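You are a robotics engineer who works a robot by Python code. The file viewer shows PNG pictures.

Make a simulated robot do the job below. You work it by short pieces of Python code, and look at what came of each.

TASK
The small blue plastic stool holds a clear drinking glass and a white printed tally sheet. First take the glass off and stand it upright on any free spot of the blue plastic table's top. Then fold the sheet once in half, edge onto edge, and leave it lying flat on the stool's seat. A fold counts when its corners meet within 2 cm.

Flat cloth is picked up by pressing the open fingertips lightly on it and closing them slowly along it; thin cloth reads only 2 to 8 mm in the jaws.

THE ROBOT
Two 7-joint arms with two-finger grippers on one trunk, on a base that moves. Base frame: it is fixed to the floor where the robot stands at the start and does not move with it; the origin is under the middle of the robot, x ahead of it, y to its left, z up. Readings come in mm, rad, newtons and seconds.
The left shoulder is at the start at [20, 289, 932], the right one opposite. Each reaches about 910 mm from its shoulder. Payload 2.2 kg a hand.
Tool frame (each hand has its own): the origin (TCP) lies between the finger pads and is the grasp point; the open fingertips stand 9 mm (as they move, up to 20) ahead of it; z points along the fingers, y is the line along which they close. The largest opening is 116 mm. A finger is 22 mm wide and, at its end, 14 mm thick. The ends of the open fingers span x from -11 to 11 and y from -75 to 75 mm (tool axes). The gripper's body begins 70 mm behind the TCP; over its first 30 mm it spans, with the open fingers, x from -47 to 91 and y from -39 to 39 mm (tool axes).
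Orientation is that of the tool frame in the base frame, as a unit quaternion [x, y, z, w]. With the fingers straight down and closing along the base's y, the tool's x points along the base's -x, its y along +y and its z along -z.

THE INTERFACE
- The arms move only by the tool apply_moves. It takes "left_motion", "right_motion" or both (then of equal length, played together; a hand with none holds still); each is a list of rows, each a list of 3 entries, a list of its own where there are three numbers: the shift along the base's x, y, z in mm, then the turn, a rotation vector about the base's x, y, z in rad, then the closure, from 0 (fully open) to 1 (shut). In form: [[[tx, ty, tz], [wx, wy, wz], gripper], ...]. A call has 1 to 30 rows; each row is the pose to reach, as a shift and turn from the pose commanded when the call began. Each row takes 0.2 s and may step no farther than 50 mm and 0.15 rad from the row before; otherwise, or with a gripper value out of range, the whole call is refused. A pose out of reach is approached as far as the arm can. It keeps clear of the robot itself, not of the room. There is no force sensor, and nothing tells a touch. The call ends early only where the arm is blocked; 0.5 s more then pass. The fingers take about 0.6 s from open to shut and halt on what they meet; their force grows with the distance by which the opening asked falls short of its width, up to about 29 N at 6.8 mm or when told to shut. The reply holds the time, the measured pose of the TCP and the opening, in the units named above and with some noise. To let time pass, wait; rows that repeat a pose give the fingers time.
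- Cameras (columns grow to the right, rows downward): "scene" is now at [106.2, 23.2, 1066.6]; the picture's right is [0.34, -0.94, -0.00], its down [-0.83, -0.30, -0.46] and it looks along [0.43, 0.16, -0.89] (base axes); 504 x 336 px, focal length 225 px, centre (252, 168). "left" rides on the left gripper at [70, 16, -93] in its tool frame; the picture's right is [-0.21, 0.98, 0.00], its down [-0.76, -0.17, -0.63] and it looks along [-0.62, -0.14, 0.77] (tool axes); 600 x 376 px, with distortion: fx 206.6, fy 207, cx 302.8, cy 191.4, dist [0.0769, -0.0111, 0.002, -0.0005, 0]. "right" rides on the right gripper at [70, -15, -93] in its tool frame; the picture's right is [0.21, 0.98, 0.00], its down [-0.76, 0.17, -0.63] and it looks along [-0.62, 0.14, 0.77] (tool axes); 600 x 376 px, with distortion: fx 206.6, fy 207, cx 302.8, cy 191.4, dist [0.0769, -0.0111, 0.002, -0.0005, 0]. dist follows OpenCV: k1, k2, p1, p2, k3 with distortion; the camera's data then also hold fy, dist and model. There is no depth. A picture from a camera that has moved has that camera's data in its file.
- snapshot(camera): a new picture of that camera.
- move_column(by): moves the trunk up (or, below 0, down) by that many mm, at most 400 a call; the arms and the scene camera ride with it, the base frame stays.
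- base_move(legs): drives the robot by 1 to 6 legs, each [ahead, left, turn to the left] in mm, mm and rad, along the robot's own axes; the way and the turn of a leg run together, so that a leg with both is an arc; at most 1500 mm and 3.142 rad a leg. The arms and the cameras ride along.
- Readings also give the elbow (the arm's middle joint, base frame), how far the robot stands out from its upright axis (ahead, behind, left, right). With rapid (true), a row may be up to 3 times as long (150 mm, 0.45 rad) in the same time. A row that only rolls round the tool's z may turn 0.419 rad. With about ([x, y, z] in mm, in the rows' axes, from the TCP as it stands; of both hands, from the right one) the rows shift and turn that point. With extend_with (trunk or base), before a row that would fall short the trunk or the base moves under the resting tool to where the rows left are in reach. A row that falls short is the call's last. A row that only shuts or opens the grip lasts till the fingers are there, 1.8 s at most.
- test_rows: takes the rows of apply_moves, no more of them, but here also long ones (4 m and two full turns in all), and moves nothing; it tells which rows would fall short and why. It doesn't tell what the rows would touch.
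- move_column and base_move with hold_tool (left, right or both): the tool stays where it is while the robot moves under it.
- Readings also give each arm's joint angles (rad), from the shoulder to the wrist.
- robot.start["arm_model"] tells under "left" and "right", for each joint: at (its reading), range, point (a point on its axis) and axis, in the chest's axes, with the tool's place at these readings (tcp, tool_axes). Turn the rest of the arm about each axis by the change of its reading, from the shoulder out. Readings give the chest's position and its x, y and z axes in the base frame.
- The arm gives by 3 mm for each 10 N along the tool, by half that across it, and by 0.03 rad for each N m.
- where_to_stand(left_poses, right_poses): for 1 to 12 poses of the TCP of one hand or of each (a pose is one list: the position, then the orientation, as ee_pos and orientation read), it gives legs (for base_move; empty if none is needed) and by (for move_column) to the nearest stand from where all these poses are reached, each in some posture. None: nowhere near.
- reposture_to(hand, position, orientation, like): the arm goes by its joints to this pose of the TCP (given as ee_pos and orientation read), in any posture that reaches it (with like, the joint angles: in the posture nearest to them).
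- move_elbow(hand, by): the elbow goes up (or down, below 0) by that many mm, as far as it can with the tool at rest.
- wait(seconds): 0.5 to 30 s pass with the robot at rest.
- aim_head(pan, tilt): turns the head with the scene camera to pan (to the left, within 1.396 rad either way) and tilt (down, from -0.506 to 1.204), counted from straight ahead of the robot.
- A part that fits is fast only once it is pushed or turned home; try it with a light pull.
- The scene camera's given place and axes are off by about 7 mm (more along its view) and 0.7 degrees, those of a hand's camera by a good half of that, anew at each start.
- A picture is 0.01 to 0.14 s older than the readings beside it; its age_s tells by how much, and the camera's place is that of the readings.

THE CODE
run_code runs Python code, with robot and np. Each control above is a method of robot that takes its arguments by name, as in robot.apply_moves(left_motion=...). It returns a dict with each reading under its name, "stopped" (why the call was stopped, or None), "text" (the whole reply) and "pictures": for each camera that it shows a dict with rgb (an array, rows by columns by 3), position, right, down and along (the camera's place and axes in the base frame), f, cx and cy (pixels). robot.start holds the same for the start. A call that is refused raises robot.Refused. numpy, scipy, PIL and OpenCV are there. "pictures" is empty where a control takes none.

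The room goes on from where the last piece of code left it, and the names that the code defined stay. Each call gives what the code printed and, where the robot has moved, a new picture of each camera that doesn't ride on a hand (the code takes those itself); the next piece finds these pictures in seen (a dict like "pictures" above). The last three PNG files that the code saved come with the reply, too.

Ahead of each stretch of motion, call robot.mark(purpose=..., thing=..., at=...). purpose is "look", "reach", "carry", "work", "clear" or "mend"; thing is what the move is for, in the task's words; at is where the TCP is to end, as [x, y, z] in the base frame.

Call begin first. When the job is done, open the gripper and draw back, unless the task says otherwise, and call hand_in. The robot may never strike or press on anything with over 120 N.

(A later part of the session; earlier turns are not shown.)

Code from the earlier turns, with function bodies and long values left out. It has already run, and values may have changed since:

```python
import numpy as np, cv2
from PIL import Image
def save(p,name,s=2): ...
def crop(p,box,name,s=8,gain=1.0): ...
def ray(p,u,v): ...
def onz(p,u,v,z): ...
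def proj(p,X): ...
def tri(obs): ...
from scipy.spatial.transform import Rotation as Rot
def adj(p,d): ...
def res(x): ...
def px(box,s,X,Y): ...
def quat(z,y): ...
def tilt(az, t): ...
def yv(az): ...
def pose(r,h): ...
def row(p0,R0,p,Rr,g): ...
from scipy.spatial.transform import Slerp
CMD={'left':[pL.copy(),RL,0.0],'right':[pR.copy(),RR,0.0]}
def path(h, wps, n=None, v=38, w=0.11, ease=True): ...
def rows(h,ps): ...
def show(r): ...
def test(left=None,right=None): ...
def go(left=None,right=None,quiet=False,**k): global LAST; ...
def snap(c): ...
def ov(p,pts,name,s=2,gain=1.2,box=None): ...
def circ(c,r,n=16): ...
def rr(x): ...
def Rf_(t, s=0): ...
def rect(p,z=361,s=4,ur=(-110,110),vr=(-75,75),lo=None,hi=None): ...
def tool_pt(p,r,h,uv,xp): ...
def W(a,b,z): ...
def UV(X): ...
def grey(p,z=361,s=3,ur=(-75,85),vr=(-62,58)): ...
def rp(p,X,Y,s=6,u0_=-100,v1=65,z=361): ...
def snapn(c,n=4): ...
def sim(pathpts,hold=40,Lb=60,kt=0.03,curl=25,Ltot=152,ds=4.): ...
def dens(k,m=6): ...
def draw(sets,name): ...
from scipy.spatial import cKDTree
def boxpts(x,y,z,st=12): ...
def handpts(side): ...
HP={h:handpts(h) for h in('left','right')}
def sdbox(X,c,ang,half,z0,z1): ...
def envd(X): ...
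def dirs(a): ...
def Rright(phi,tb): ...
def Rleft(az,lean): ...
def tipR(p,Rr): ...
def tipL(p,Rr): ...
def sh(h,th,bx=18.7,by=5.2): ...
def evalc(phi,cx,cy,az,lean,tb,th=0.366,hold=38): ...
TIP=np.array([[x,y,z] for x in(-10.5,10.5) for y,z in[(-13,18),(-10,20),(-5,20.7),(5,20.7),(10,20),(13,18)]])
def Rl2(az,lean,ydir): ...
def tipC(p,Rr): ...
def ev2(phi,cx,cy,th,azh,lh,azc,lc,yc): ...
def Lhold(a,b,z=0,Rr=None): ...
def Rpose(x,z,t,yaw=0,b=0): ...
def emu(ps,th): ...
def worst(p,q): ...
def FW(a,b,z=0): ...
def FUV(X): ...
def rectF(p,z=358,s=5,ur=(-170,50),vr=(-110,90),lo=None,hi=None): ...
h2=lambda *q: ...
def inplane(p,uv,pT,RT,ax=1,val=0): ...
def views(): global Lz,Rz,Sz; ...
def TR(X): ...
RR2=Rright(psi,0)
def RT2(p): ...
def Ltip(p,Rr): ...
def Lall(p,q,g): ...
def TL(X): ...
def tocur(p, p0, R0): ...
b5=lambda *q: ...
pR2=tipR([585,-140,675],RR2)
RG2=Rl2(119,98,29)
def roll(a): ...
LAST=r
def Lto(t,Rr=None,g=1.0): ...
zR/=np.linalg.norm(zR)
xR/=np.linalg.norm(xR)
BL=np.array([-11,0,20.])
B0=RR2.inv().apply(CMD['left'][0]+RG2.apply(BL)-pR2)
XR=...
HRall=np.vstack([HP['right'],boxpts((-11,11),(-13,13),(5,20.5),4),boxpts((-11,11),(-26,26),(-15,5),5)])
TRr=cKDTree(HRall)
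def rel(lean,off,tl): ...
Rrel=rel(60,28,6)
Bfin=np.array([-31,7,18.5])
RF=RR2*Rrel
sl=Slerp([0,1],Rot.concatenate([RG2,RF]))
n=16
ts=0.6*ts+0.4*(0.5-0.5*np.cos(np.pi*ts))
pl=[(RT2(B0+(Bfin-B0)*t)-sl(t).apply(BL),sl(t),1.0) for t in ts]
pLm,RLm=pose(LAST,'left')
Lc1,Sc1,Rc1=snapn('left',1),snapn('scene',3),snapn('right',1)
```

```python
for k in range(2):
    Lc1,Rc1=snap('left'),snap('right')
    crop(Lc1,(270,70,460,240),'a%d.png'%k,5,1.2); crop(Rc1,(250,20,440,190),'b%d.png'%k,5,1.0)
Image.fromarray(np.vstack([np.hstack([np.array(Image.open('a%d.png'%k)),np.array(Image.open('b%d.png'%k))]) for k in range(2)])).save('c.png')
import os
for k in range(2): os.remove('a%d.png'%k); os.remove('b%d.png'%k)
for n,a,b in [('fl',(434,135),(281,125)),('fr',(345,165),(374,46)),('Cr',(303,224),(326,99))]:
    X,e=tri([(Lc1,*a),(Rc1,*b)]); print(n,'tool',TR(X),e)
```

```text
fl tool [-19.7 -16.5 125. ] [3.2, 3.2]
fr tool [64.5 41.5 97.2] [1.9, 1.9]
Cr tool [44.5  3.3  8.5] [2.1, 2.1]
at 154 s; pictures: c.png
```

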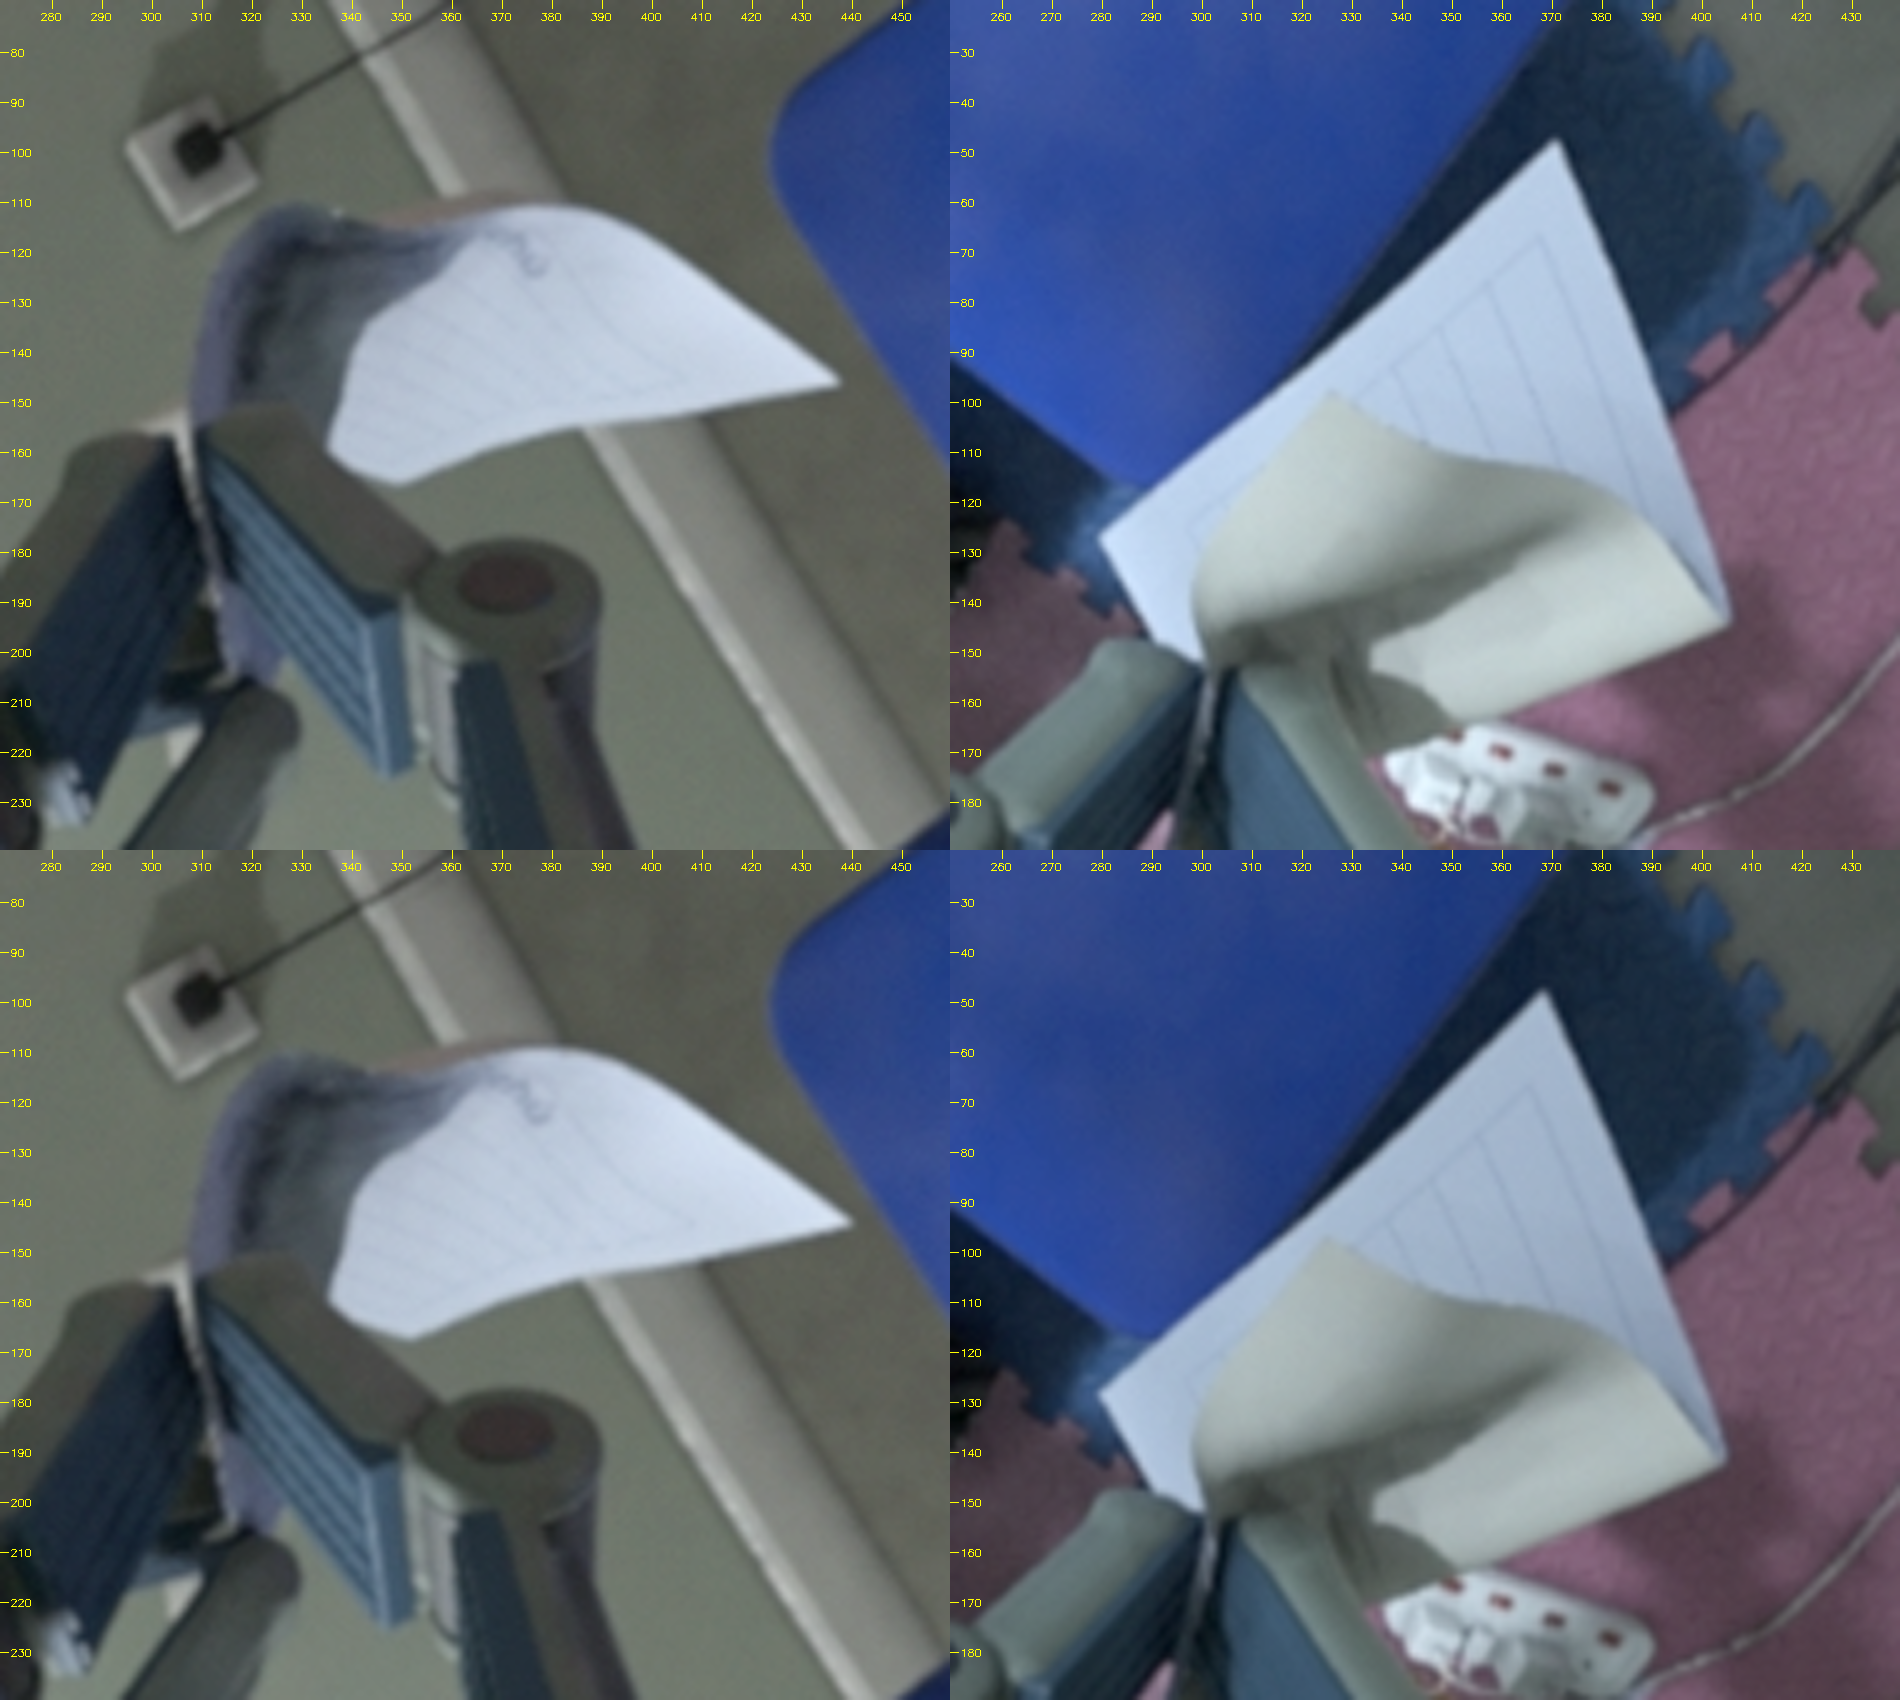

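```python
r=robot.move_elbow(hand='left',by=140); LAST=r; print(r['left_elbow'],r['left_joint angles'])
relp=RR2.inv().apply(CMD['left'][0]-pR2); relR=RR2.inv()*CMD['left'][1]
def both(tip,psi_,tb):
    Rr=Rright(psi_,tb); p=tipR(tip,Rr); return (p+Rr.apply(relp),Rr*relR,1.0),(p,Rr,1.0)
def bpath(ws,**k):
    pr=path('right',[both(*w)[1] for w in ws],**k); return [(p+q.apply(relp),q*relR,1.0) for p,q,g in pr],pr
for w in [([580,-115,530],130,-10),([580,-112,456],131,-13),([588,-125,410],126,-14),([585,-112,372],112,-15)]:
    a,b=both(*w); print(w,worst(*a[:2]),np.round(envd(a[1].apply(HP['left'])+a[0])['seat']),test([a],[b])[:120])
pl,pr=bpath([([580,-115,530],130,-10)],v=30)
robot.mark(purpose='carry',thing='white printed tally sheet',at=both([585,-118,400],125,-14)[1][0].round().tolist())
```

```text
[366.7, 256.1, 848.5] [1.559, -0.141, 1.379, 1.607, 0.471, 1.077, -0.173]
([580, -115, 530], 130, -10) (176, array([-33.,  39., -70.]), array([484., -83., 561.])) 160.0 every row is in reach
([580, -112, 456], 131, -13) (146, array([-52.,  20., -85.]), array([492., -71., 518.])) 88.0 every row is in reach
([588, -125, 410], 126, -14) (128, array([ -37.,   42., -204.]), array([404., -49., 535.])) 42.0 every row is in reach
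([585, -112, 372], 112, -15) (65, array([ -23.,   50., -199.]), array([415.,  -2., 488.])) 5.0 every row is in reach
at 161 s; pictures: scene
```

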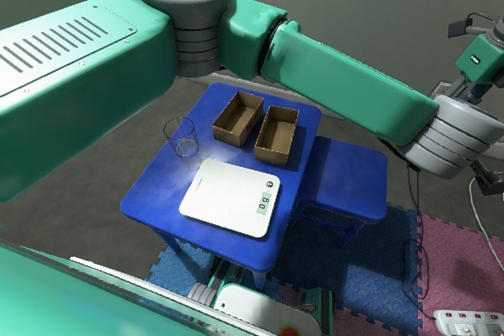

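```python
pL=snapn('left');pR=snapn('right');pS=snapn('scene')
ov(pL,[],'a.png',s=2);ov(pR,[],'b.png',s=2);ov(pS,[],'c.png',s=2)
print(relp, relR.as_matrix())
```

```text
[-49.06060612  -3.66481603   9.49576735] [[-0.90264728 -0.14115672  0.4065743 ]
 [ 0.42075317 -0.4881285   0.76465505]
 [ 0.0905243   0.86128123  0.5       ]]
at 166 s; pictures: a.png, b.png, c.png
```

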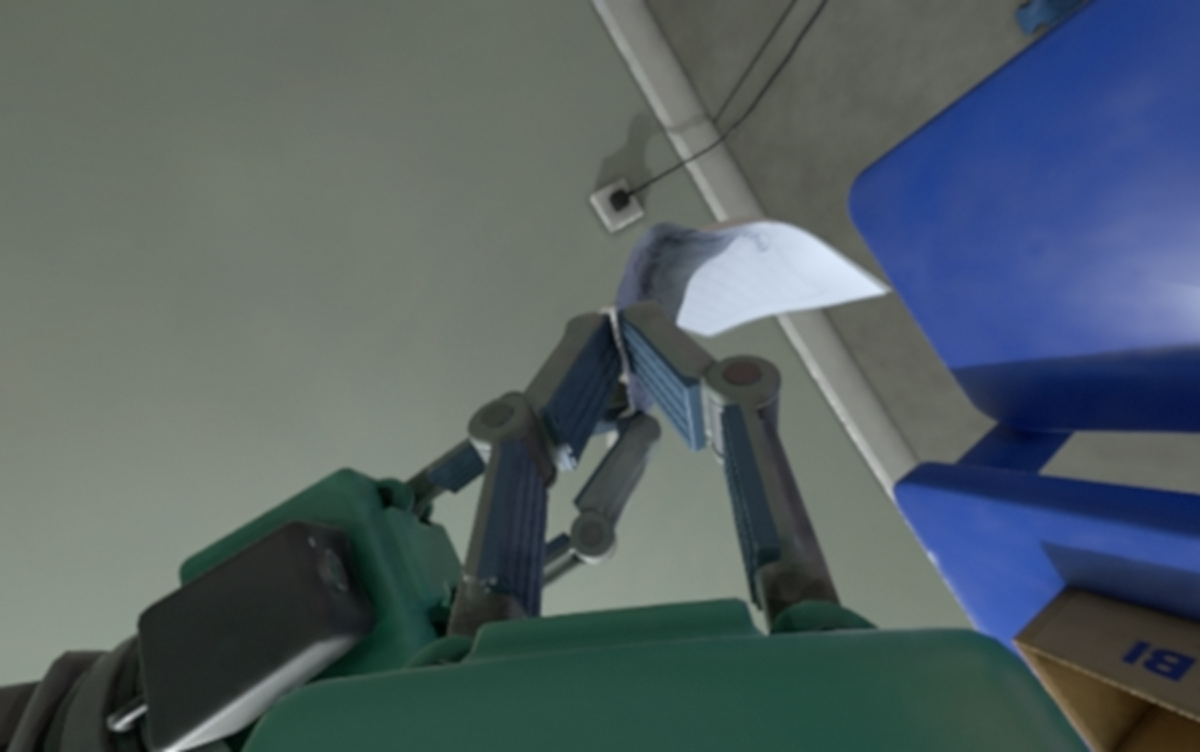

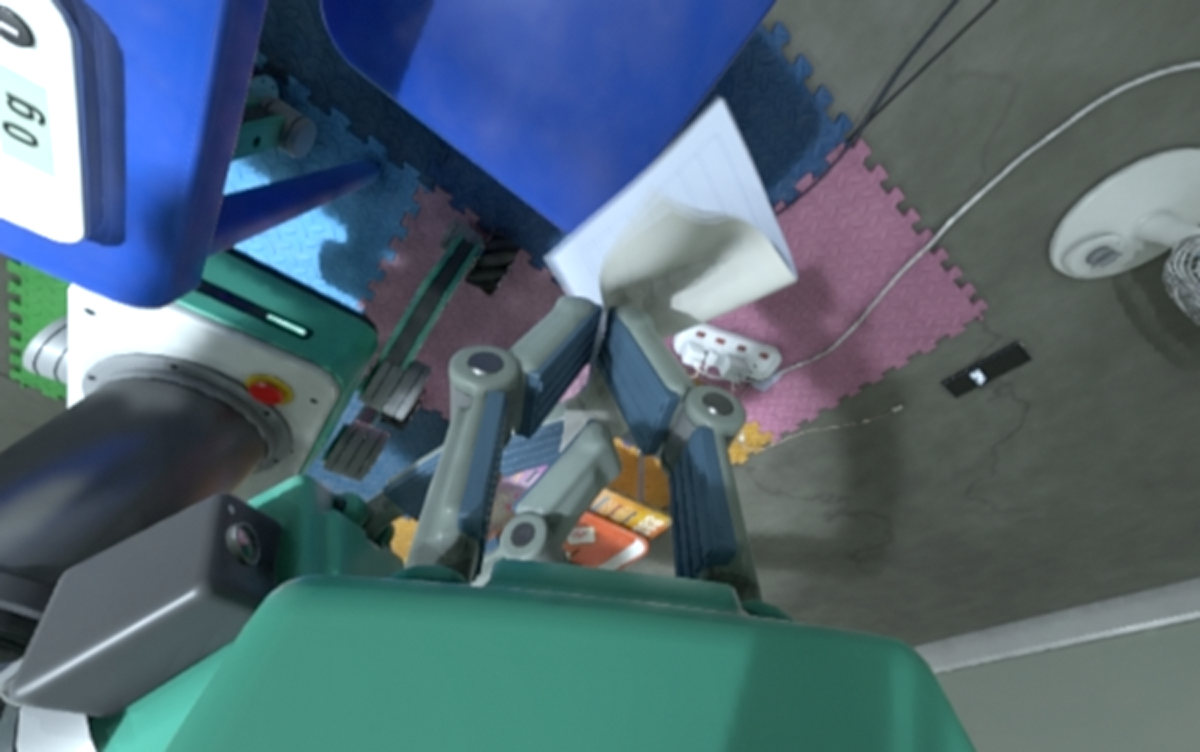

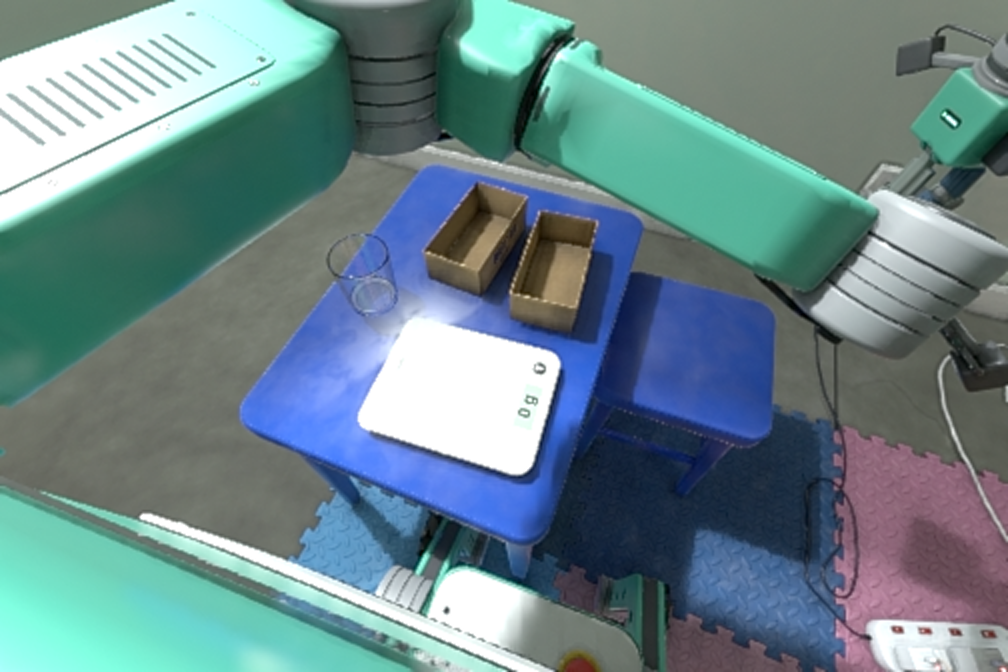

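```python
robot.mark(purpose='carry',thing='tally sheet',at=[580,-115,550])
pl,pr=bpath([([580,-115,530],130,-10)],v=30)
print(test(pl,pr))
r=go(pl,pr)
print(worst(*CMD['left'][:2]))
pL=snapn('left');pR=snapn('right')
ov(pL,[],'a.png',s=2);ov(pR,[],'b.png',s=2)
```

```text
every row is in reach
t 167.7 stopped None
left [540.2, -147.0, 542.0] [-0.444, 0.785, -0.322, 0.288] open 0.8 cmd [ 541.3 -145.2  541.5] J [1.382, -0.239, 1.21, 1.403, 0.459, 1.115, -0.133] elbow [353.3, 223.4, 779.1]
right [581.9, -118.0, 547.8] [0.936, 0.34, -0.03, -0.083] open 1.2 cmd [ 582.3 -117.7  550.2] J [1.878, 0.4, 0.752, 1.511, -0.956, -0.89, -2.983] elbow [421.2, -361.1, 937.4]
chest [23.8, 2.8, 864.8] [18.3, 4.2, 0.123] [0.0, 490.0]
(176, array([-33.,  39., -70.]), array([484., -83., 561.]))
at 169 s; pictures: scene, a.png, b.png
```

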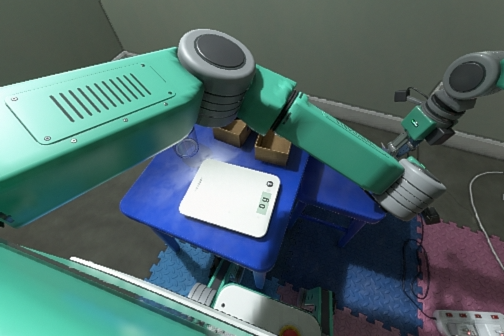

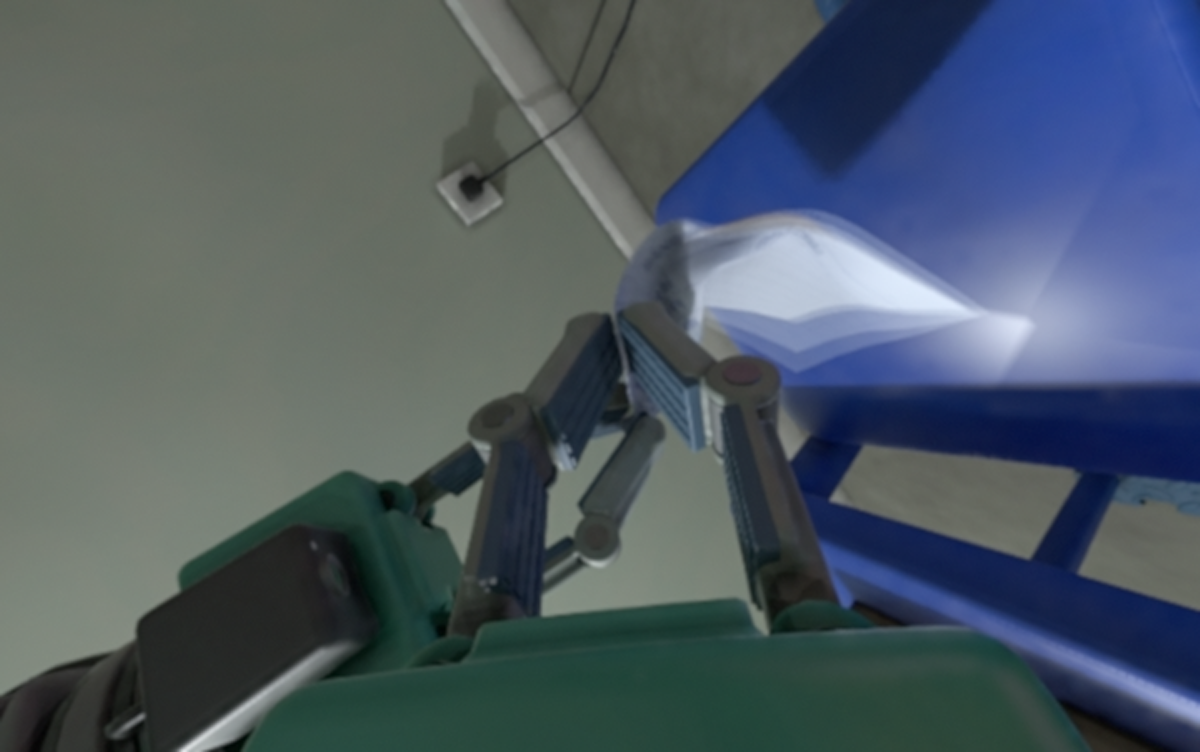

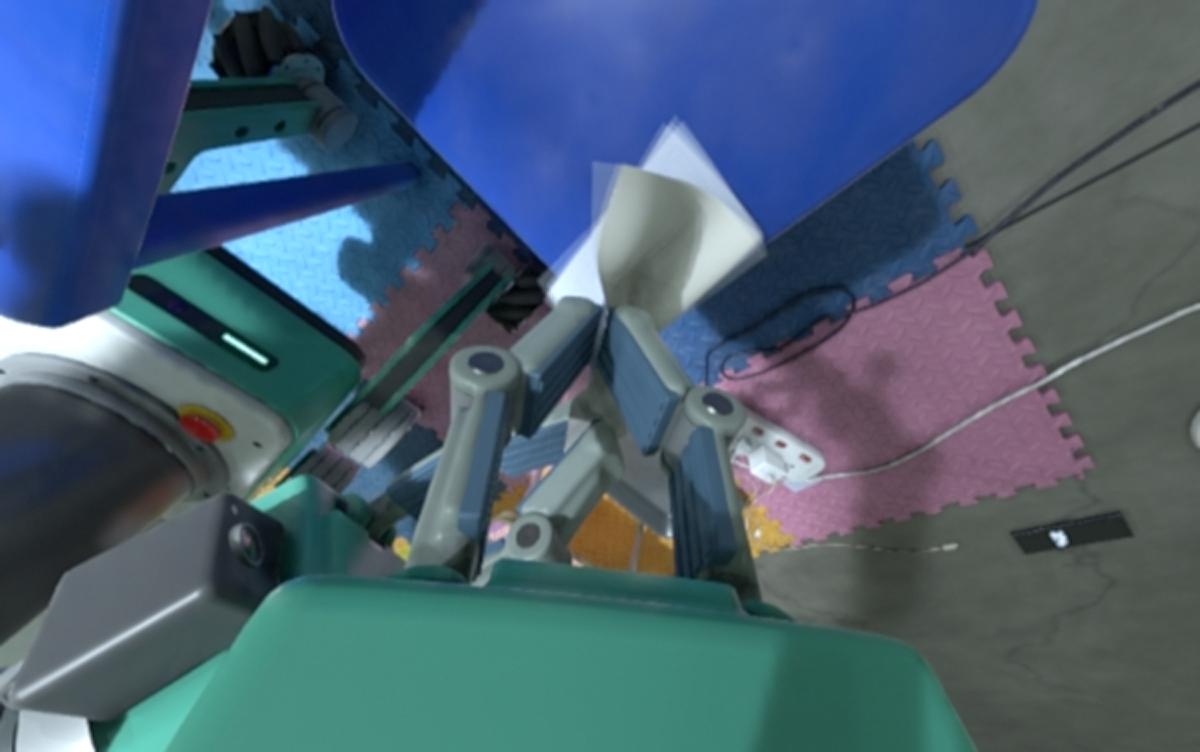

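```python
import time
print(CMD['right'][1].as_quat())
time.sleep(2.5)
pL=snapn('left');pR=snapn('right')
crop(pL,(270,70,560,250),'a.png',s=4);crop(pR,(230,30,430,230),'b.png',s=5)
print(pR['position'],pL['position'])
```

```text
[ 0.93611681  0.34071865 -0.02980902 -0.08189961]
[635.15 -74.   643.8 ] [ 432.2 -179.9  578.7]
at 172 s; pictures: a.png, b.png
```

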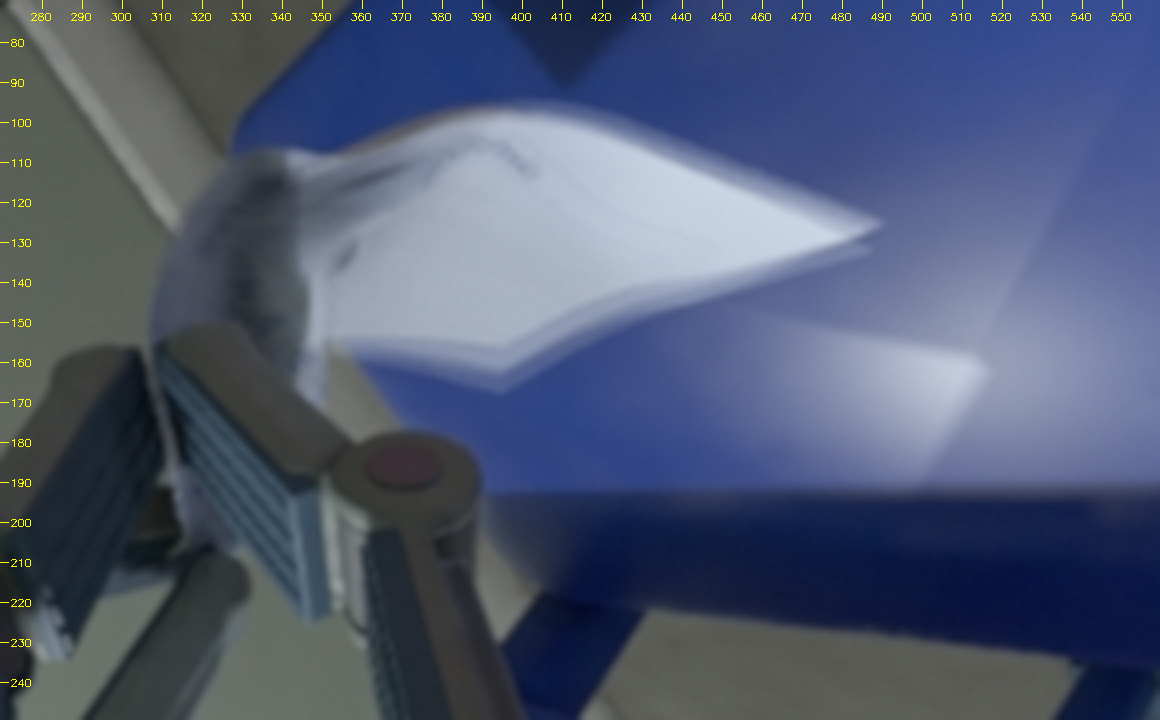

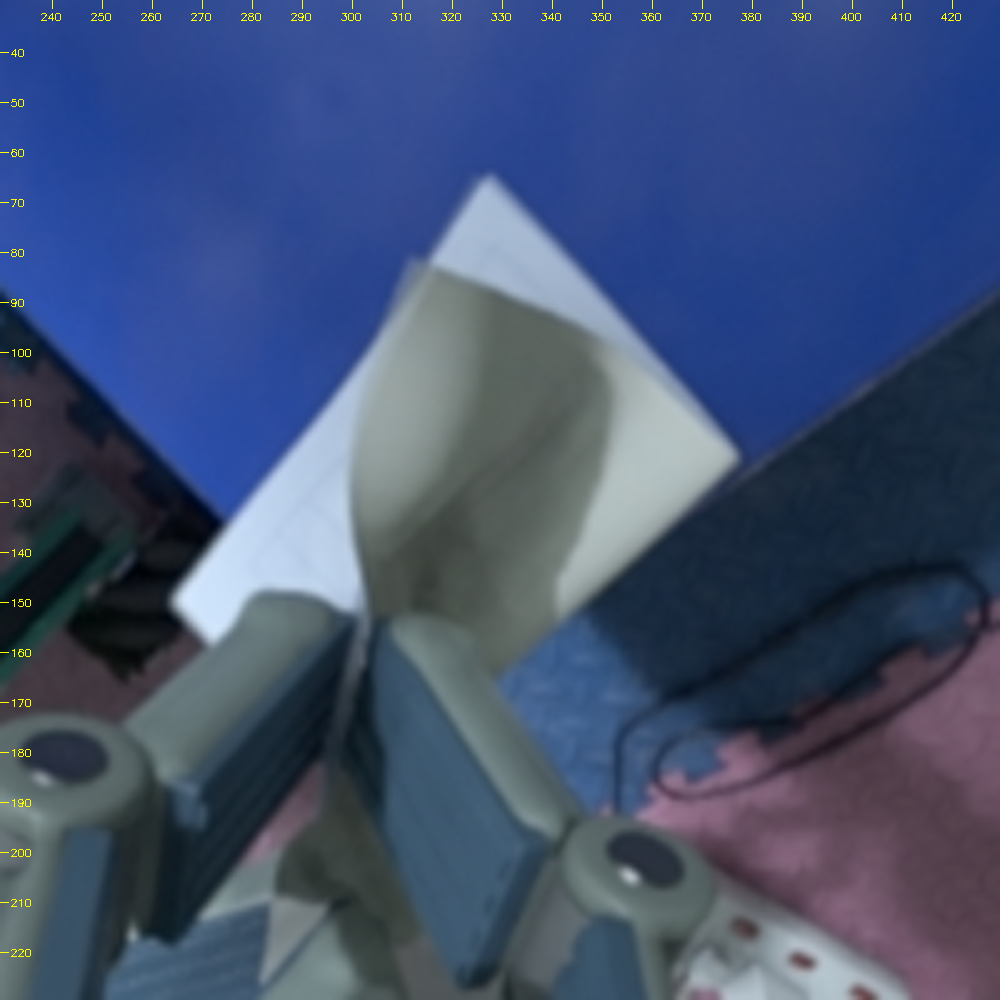

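```python
time.sleep(3)
pL=snapn('left',6);pR=snapn('right',6)
crop(pL,(270,70,560,250),'a.png',s=4);crop(pR,(230,30,430,230),'b.png',s=5)
print(tri([(pR,264,150),(pL,488,127)]),tri([(pR,328,65),(pL,394,160)]))
for z in (460,470,480,490,500): print(z,onz(pR,378,121,z).round(), proj(pL,onz(pR,378,121,z)).round())
```

```text
(array([ 507.9, -107.1,  438.9]), [0.2, 0.2]) (array([606.5, -81.3, 419.1]), [2.7, 2.7])
460 [ 624. -140.  460.] [330. 139.]
470 [ 625. -136.  470.] [326. 147.]
480 [ 626. -133.  480.] [321. 156.]
490 [ 626. -129.  490.] [316. 164.]
500 [ 627. -126.  500.] [311. 173.]
at 178 s; pictures: a.png, b.png
```

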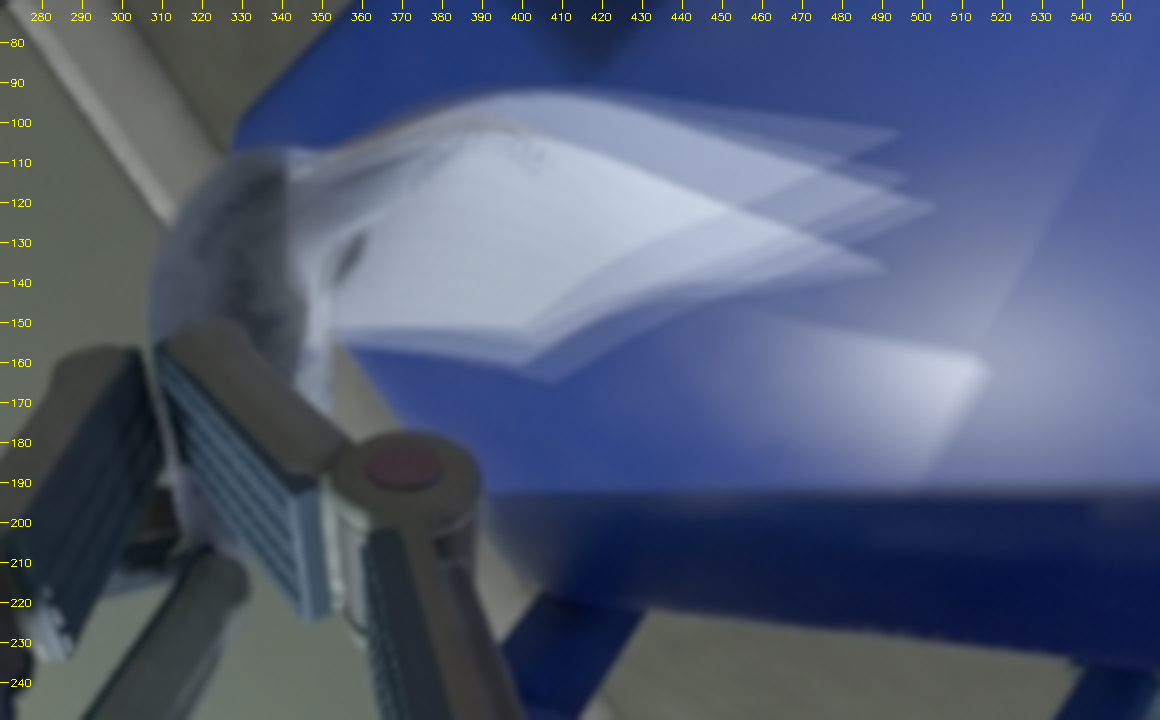

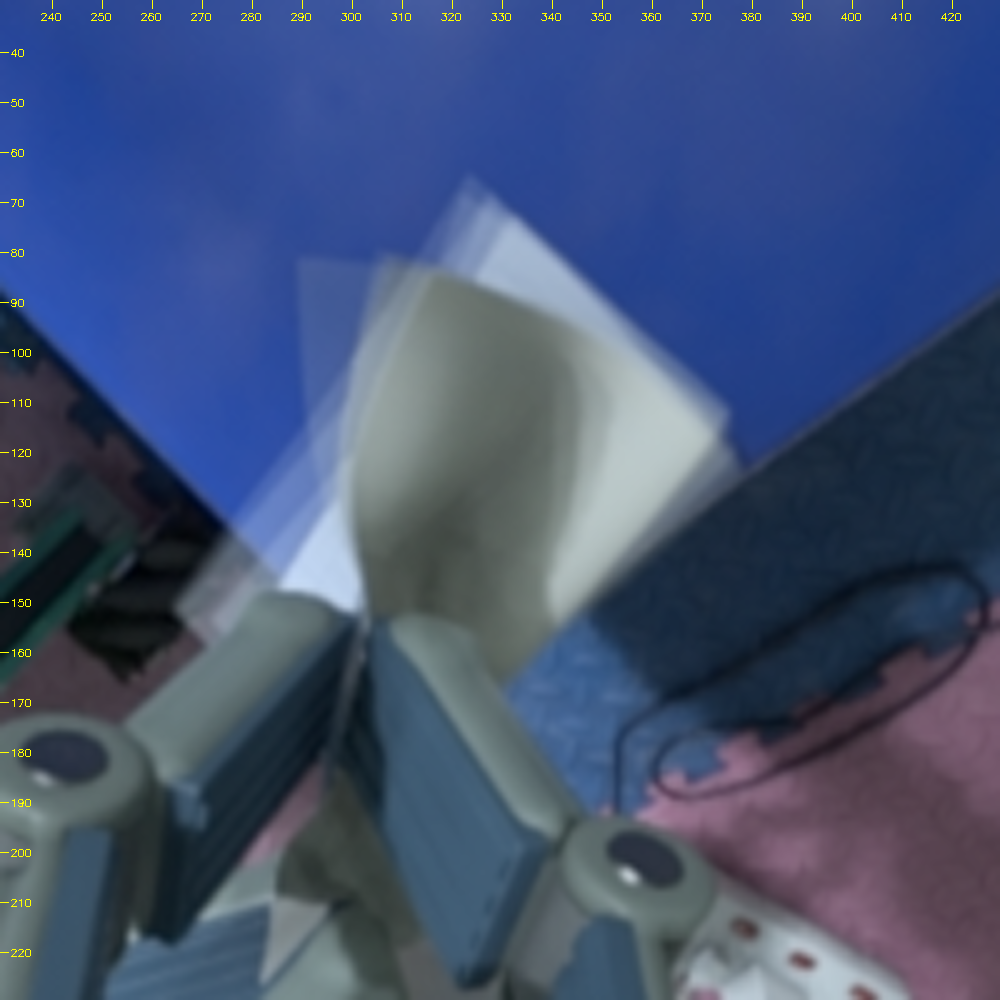

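```python
for ws in ([([600,-112,470],129,-12),([598,-116,430],122,-14),([585,-110,375],108,-15)],
           [([610,-112,470],129,-12),([608,-116,430],122,-14),([595,-110,375],108,-15)],
           [([620,-112,470],129,-12),([618,-116,430],122,-14),([605,-110,375],105,-15)]):
    pl,pr=bpath(ws,v=25); print(len(pl),test(pl,pr))
    for w in ws:
        L,R_=both(*w); print(w,worst(*L[:2]), Lall(L[0],L[1],1.0)[:,2].min().round(1), (L[0]-L[1].apply([0,0,208])).round(), np.linalg.norm(L[0]-L[1].apply([0,0,208])-[2,293,857]).round())
```

```text
9 every row is in reach
([600, -112, 470], 129, -12) (148, array([ -33.,   39., -106.]), array([479., -71., 527.])) 458.9 [411. -91. 616.] 610.0
([598, -116, 430], 122, -14) (123, array([ -23.,   50., -199.]), array([411., -36., 543.])) 418.7 [416. -77. 581.] 620.0
([585, -110, 375], 108, -15) (55, array([ -23.,   50., -199.]), array([423.,  11., 491.])) 363.6 [419. -30. 528.] 621.0
9 every row is in reach
([610, -112, 470], 129, -12) (149, array([ -33.,   39., -106.]), array([489., -71., 527.])) 458.9 [421. -91. 616.] 617.0
([608, -116, 430], 122, -14) (124, array([ -23.,   50., -199.]), array([421., -36., 543.])) 418.7 [426. -77. 581.] 626.0
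([595, -110, 375], 108, -15) (55, array([ -23.,   50., -199.]), array([433.,  11., 491.])) 363.6 [429. -30. 528.] 628.0
10 every row is in reach
([620, -112, 470], 129, -12) (149, array([ -33.,   39., -106.]), array([499., -71., 527.])) 458.9 [431. -91. 616.] 624.0
([618, -116, 430], 122, -14) (124, array([ -23.,   50., -199.]), array([431., -36., 543.])) 418.7 [436. -77. 581.] 633.0
([605, -110, 375], 105, -15) (49, array([ -17.,   52., -199.]), array([445.,  18., 488.])) 363.6 [443. -22. 528.] 634.0
at 183 s; pictures: scene
```

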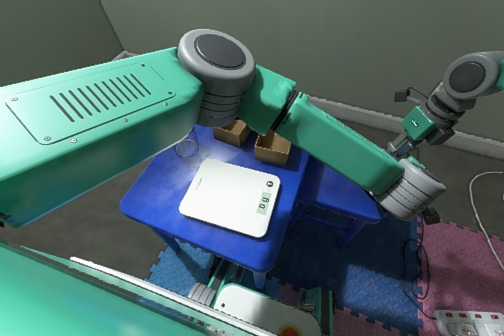

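```python
robot.mark(purpose='carry',thing='tally sheet',at=[615,-112,465])
pl,pr=bpath([([612,-110,485],129,-12),([612,-112,445],127,-13)],v=14)
r=go(pl,pr)
time.sleep(1)
pL=snapn('left');pR=snapn('right')
crop(pL,(270,50,580,250),'a.png',s=4);crop(pR,(200,10,440,230),'b.png',s=5)
```

```text
t 185.0 stopped None
left [570.0, -143.4, 456.9] [-0.423, 0.806, -0.308, 0.277] open 0.8 cmd [ 572.2 -140.7  456.5] J [1.248, -0.293, 1.112, 1.117, 0.433, 0.885, -0.211] elbow [333.7, 201.3, 736.6]
right [613.1, -115.8, 462.4] [0.942, 0.314, -0.038, -0.108] open 1.2 cmd [ 614.8 -115.7  465. ] J [1.485, 0.436, 1.112, 1.213, -1.211, -1.038, -3.016] elbow [427.6, -363.9, 816.0]
chest [24.4, 2.4, 866.7] [18.3, 4.2, 0.123] [1.0, 491.0]
at 186 s; pictures: scene, a.png, b.png
```

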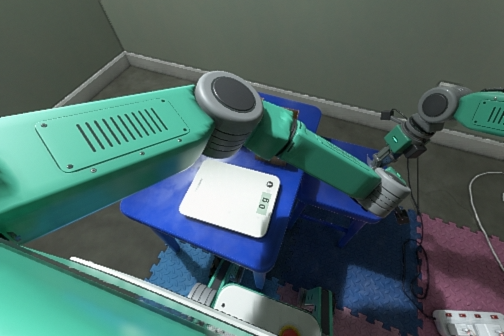

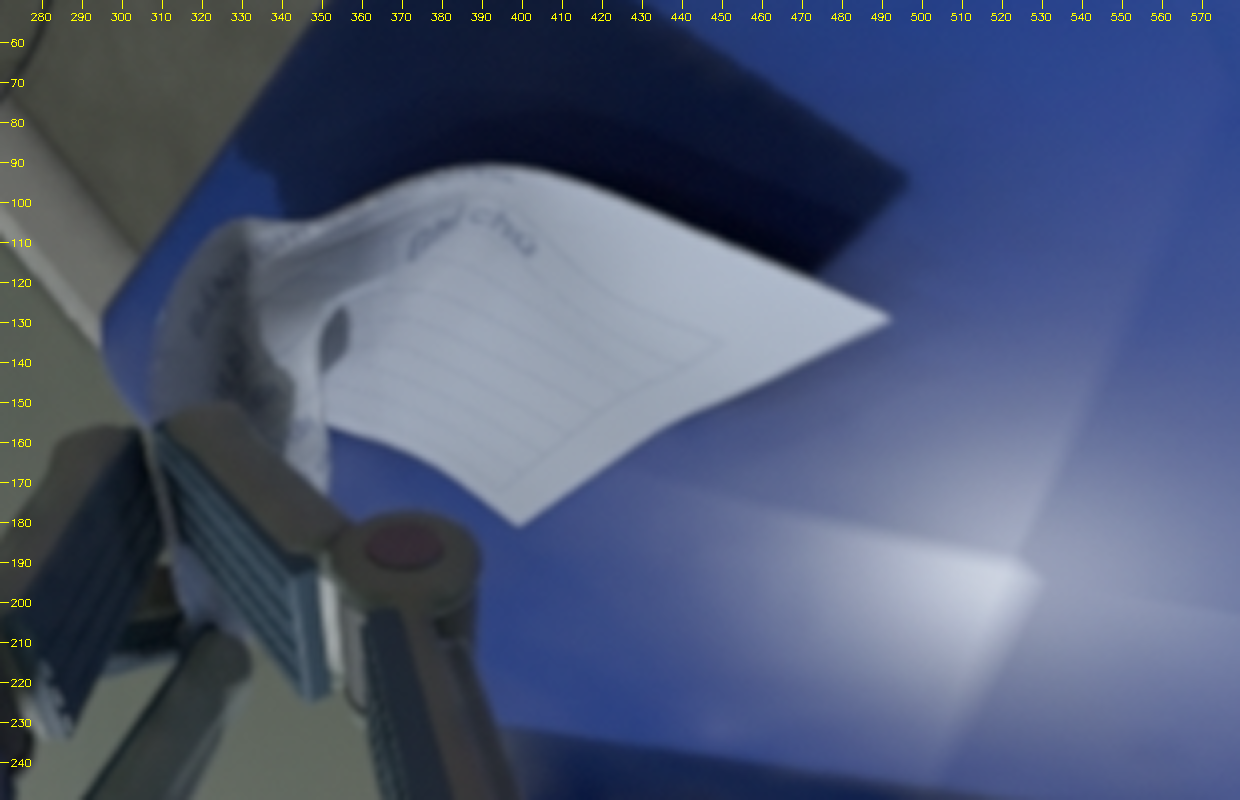

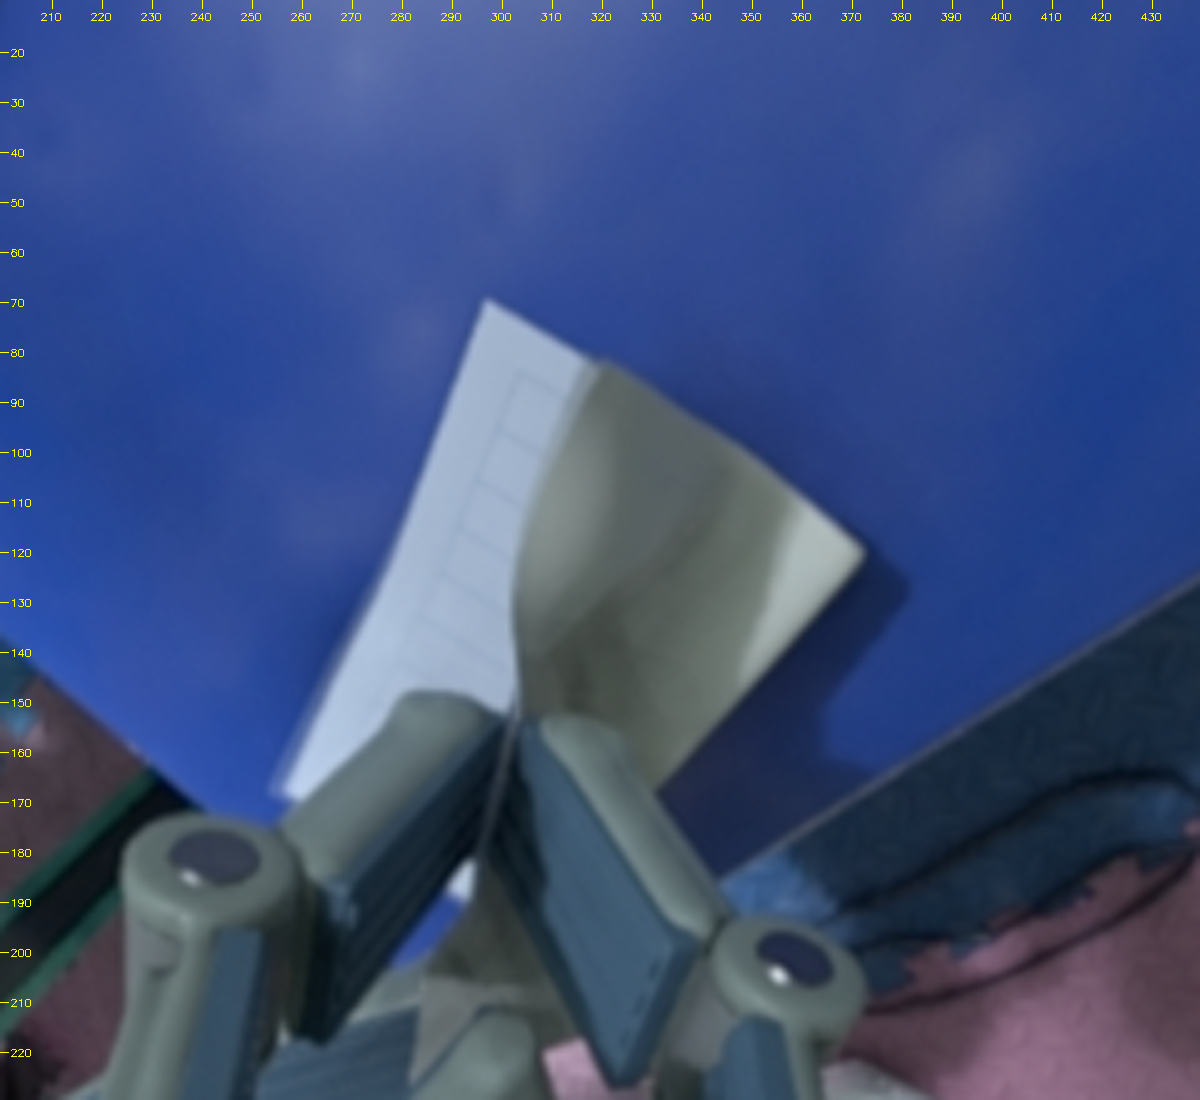

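```python
bl=(270,50,580,250);br=(200,10,440,230)
print('FL',tri([(pR,*px(br,5,280,795)),(pL,*px(bl,4,890,319))]))
print('FR',tri([(pR,*px(br,5,487,299)),(pL,*px(bl,4,520,526))]))
for z in (358,365,375,385,395): print(z,'foldR',onz(pR,*px(br,5,865,550),z).round(), proj(pL,onz(pR,*px(br,5,865,550),z)).round())
for z in (420,430,440,450,460): print(z,'flapR',onz(pR,*px(br,5,605,360),z).round())
for X,Y in[(890,319),(700,235),(560,175),(490,163),(400,180),(320,220),(240,218),(170,300)]:
    print(X,Y,[onz(pL,*px(bl,4,X,Y),z).round() for z in (365,380,400,420)])
```

```text
FL (array([ 525.1, -105.7,  375.2]), [0.2, 0.2])
FR (array([618.2, -63.4, 358.3]), [1.1, 1.1])
358 foldR [ 648. -137.  358.] [340. 129.]
365 foldR [ 648. -135.  365.] [337. 135.]
375 foldR [ 650. -132.  375.] [332. 143.]
385 foldR [ 651. -129.  385.] [327. 152.]
395 foldR [ 652. -126.  395.] [322. 160.]
420 flapR [643. -82. 420.]
430 flapR [645. -82. 430.]
440 flapR [647. -82. 440.]
450 flapR [649. -82. 450.]
460 flapR [651. -81. 460.]
890 319 [array([ 530., -100.,  365.]), array([ 522., -108.,  380.]), array([ 512., -119.,  400.]), array([ 501., -130.,  420.])]
700 235 [array([ 546., -121.,  365.]), array([ 536., -127.,  380.]), array([ 523., -135.,  400.]), array([ 510., -143.,  420.])]
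560 175 [array([ 560., -139.,  365.]), array([ 548., -143.,  380.]), array([ 533., -148.,  400.]), array([ 518., -153.,  420.])]
490 163 [array([ 569., -146.,  365.]), array([ 556., -149.,  380.]), array([ 540., -153.,  400.]), array([ 523., -157.,  420.])]
400 180 [array([ 586., -152.,  365.]), array([ 572., -154.,  380.]), array([ 552., -157.,  400.]), array([ 533., -160.,  420.])]
320 220 [array([ 609., -154.,  365.]), array([ 592., -156.,  380.]), array([ 569., -159.,  400.]), array([ 546., -162.,  420.])]
240 218 [array([ 630., -165.,  365.]), array([ 610., -165.,  380.]), array([ 584., -166.,  400.]), array([ 558., -168.,  420.])]
170 300 [array([ 675., -159.,  365.]), array([ 651., -160.,  380.]), array([ 618., -162.,  400.]), array([ 584., -164.,  420.])]
at 186 s; pictures: none, as the robot has not moved
```

```python
robot.mark(purpose='work',thing='tally sheet',at=[596,-110,425])
pl,pr=bpath([([596,-110,405],120,-14)],v=12,w=0.05)
r=go(pl,pr)
time.sleep(1)
pL=snapn('left');pR=snapn('right')
bl=(270,50,590,280);br=(200,10,440,230)
crop(pL,bl,'a.png',s=4);crop(pR,br,'b.png',s=5)
```

```text
t 188.7 stopped None
left [552.6, -136.3, 417.3] [-0.372, 0.834, -0.318, 0.255] open 0.8 cmd [ 553.1 -133.8  416.6] J [1.215, -0.251, 1.052, 1.147, 0.368, 0.775, -0.223] elbow [334.4, 214.5, 716.3]
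right [597.4, -114.8, 424.3] [0.959, 0.256, -0.031, -0.118] open 1.2 cmd [ 598.5 -114.3  424.9] J [1.436, 0.45, 1.087, 1.248, -1.244, -0.935, -2.876] elbow [425.1, -369.8, 795.5]
chest [24.5, 2.3, 862.7] [18.3, 4.2, 0.123] [1.0, 491.0]
at 190 s; pictures: scene, a.png, b.png
```

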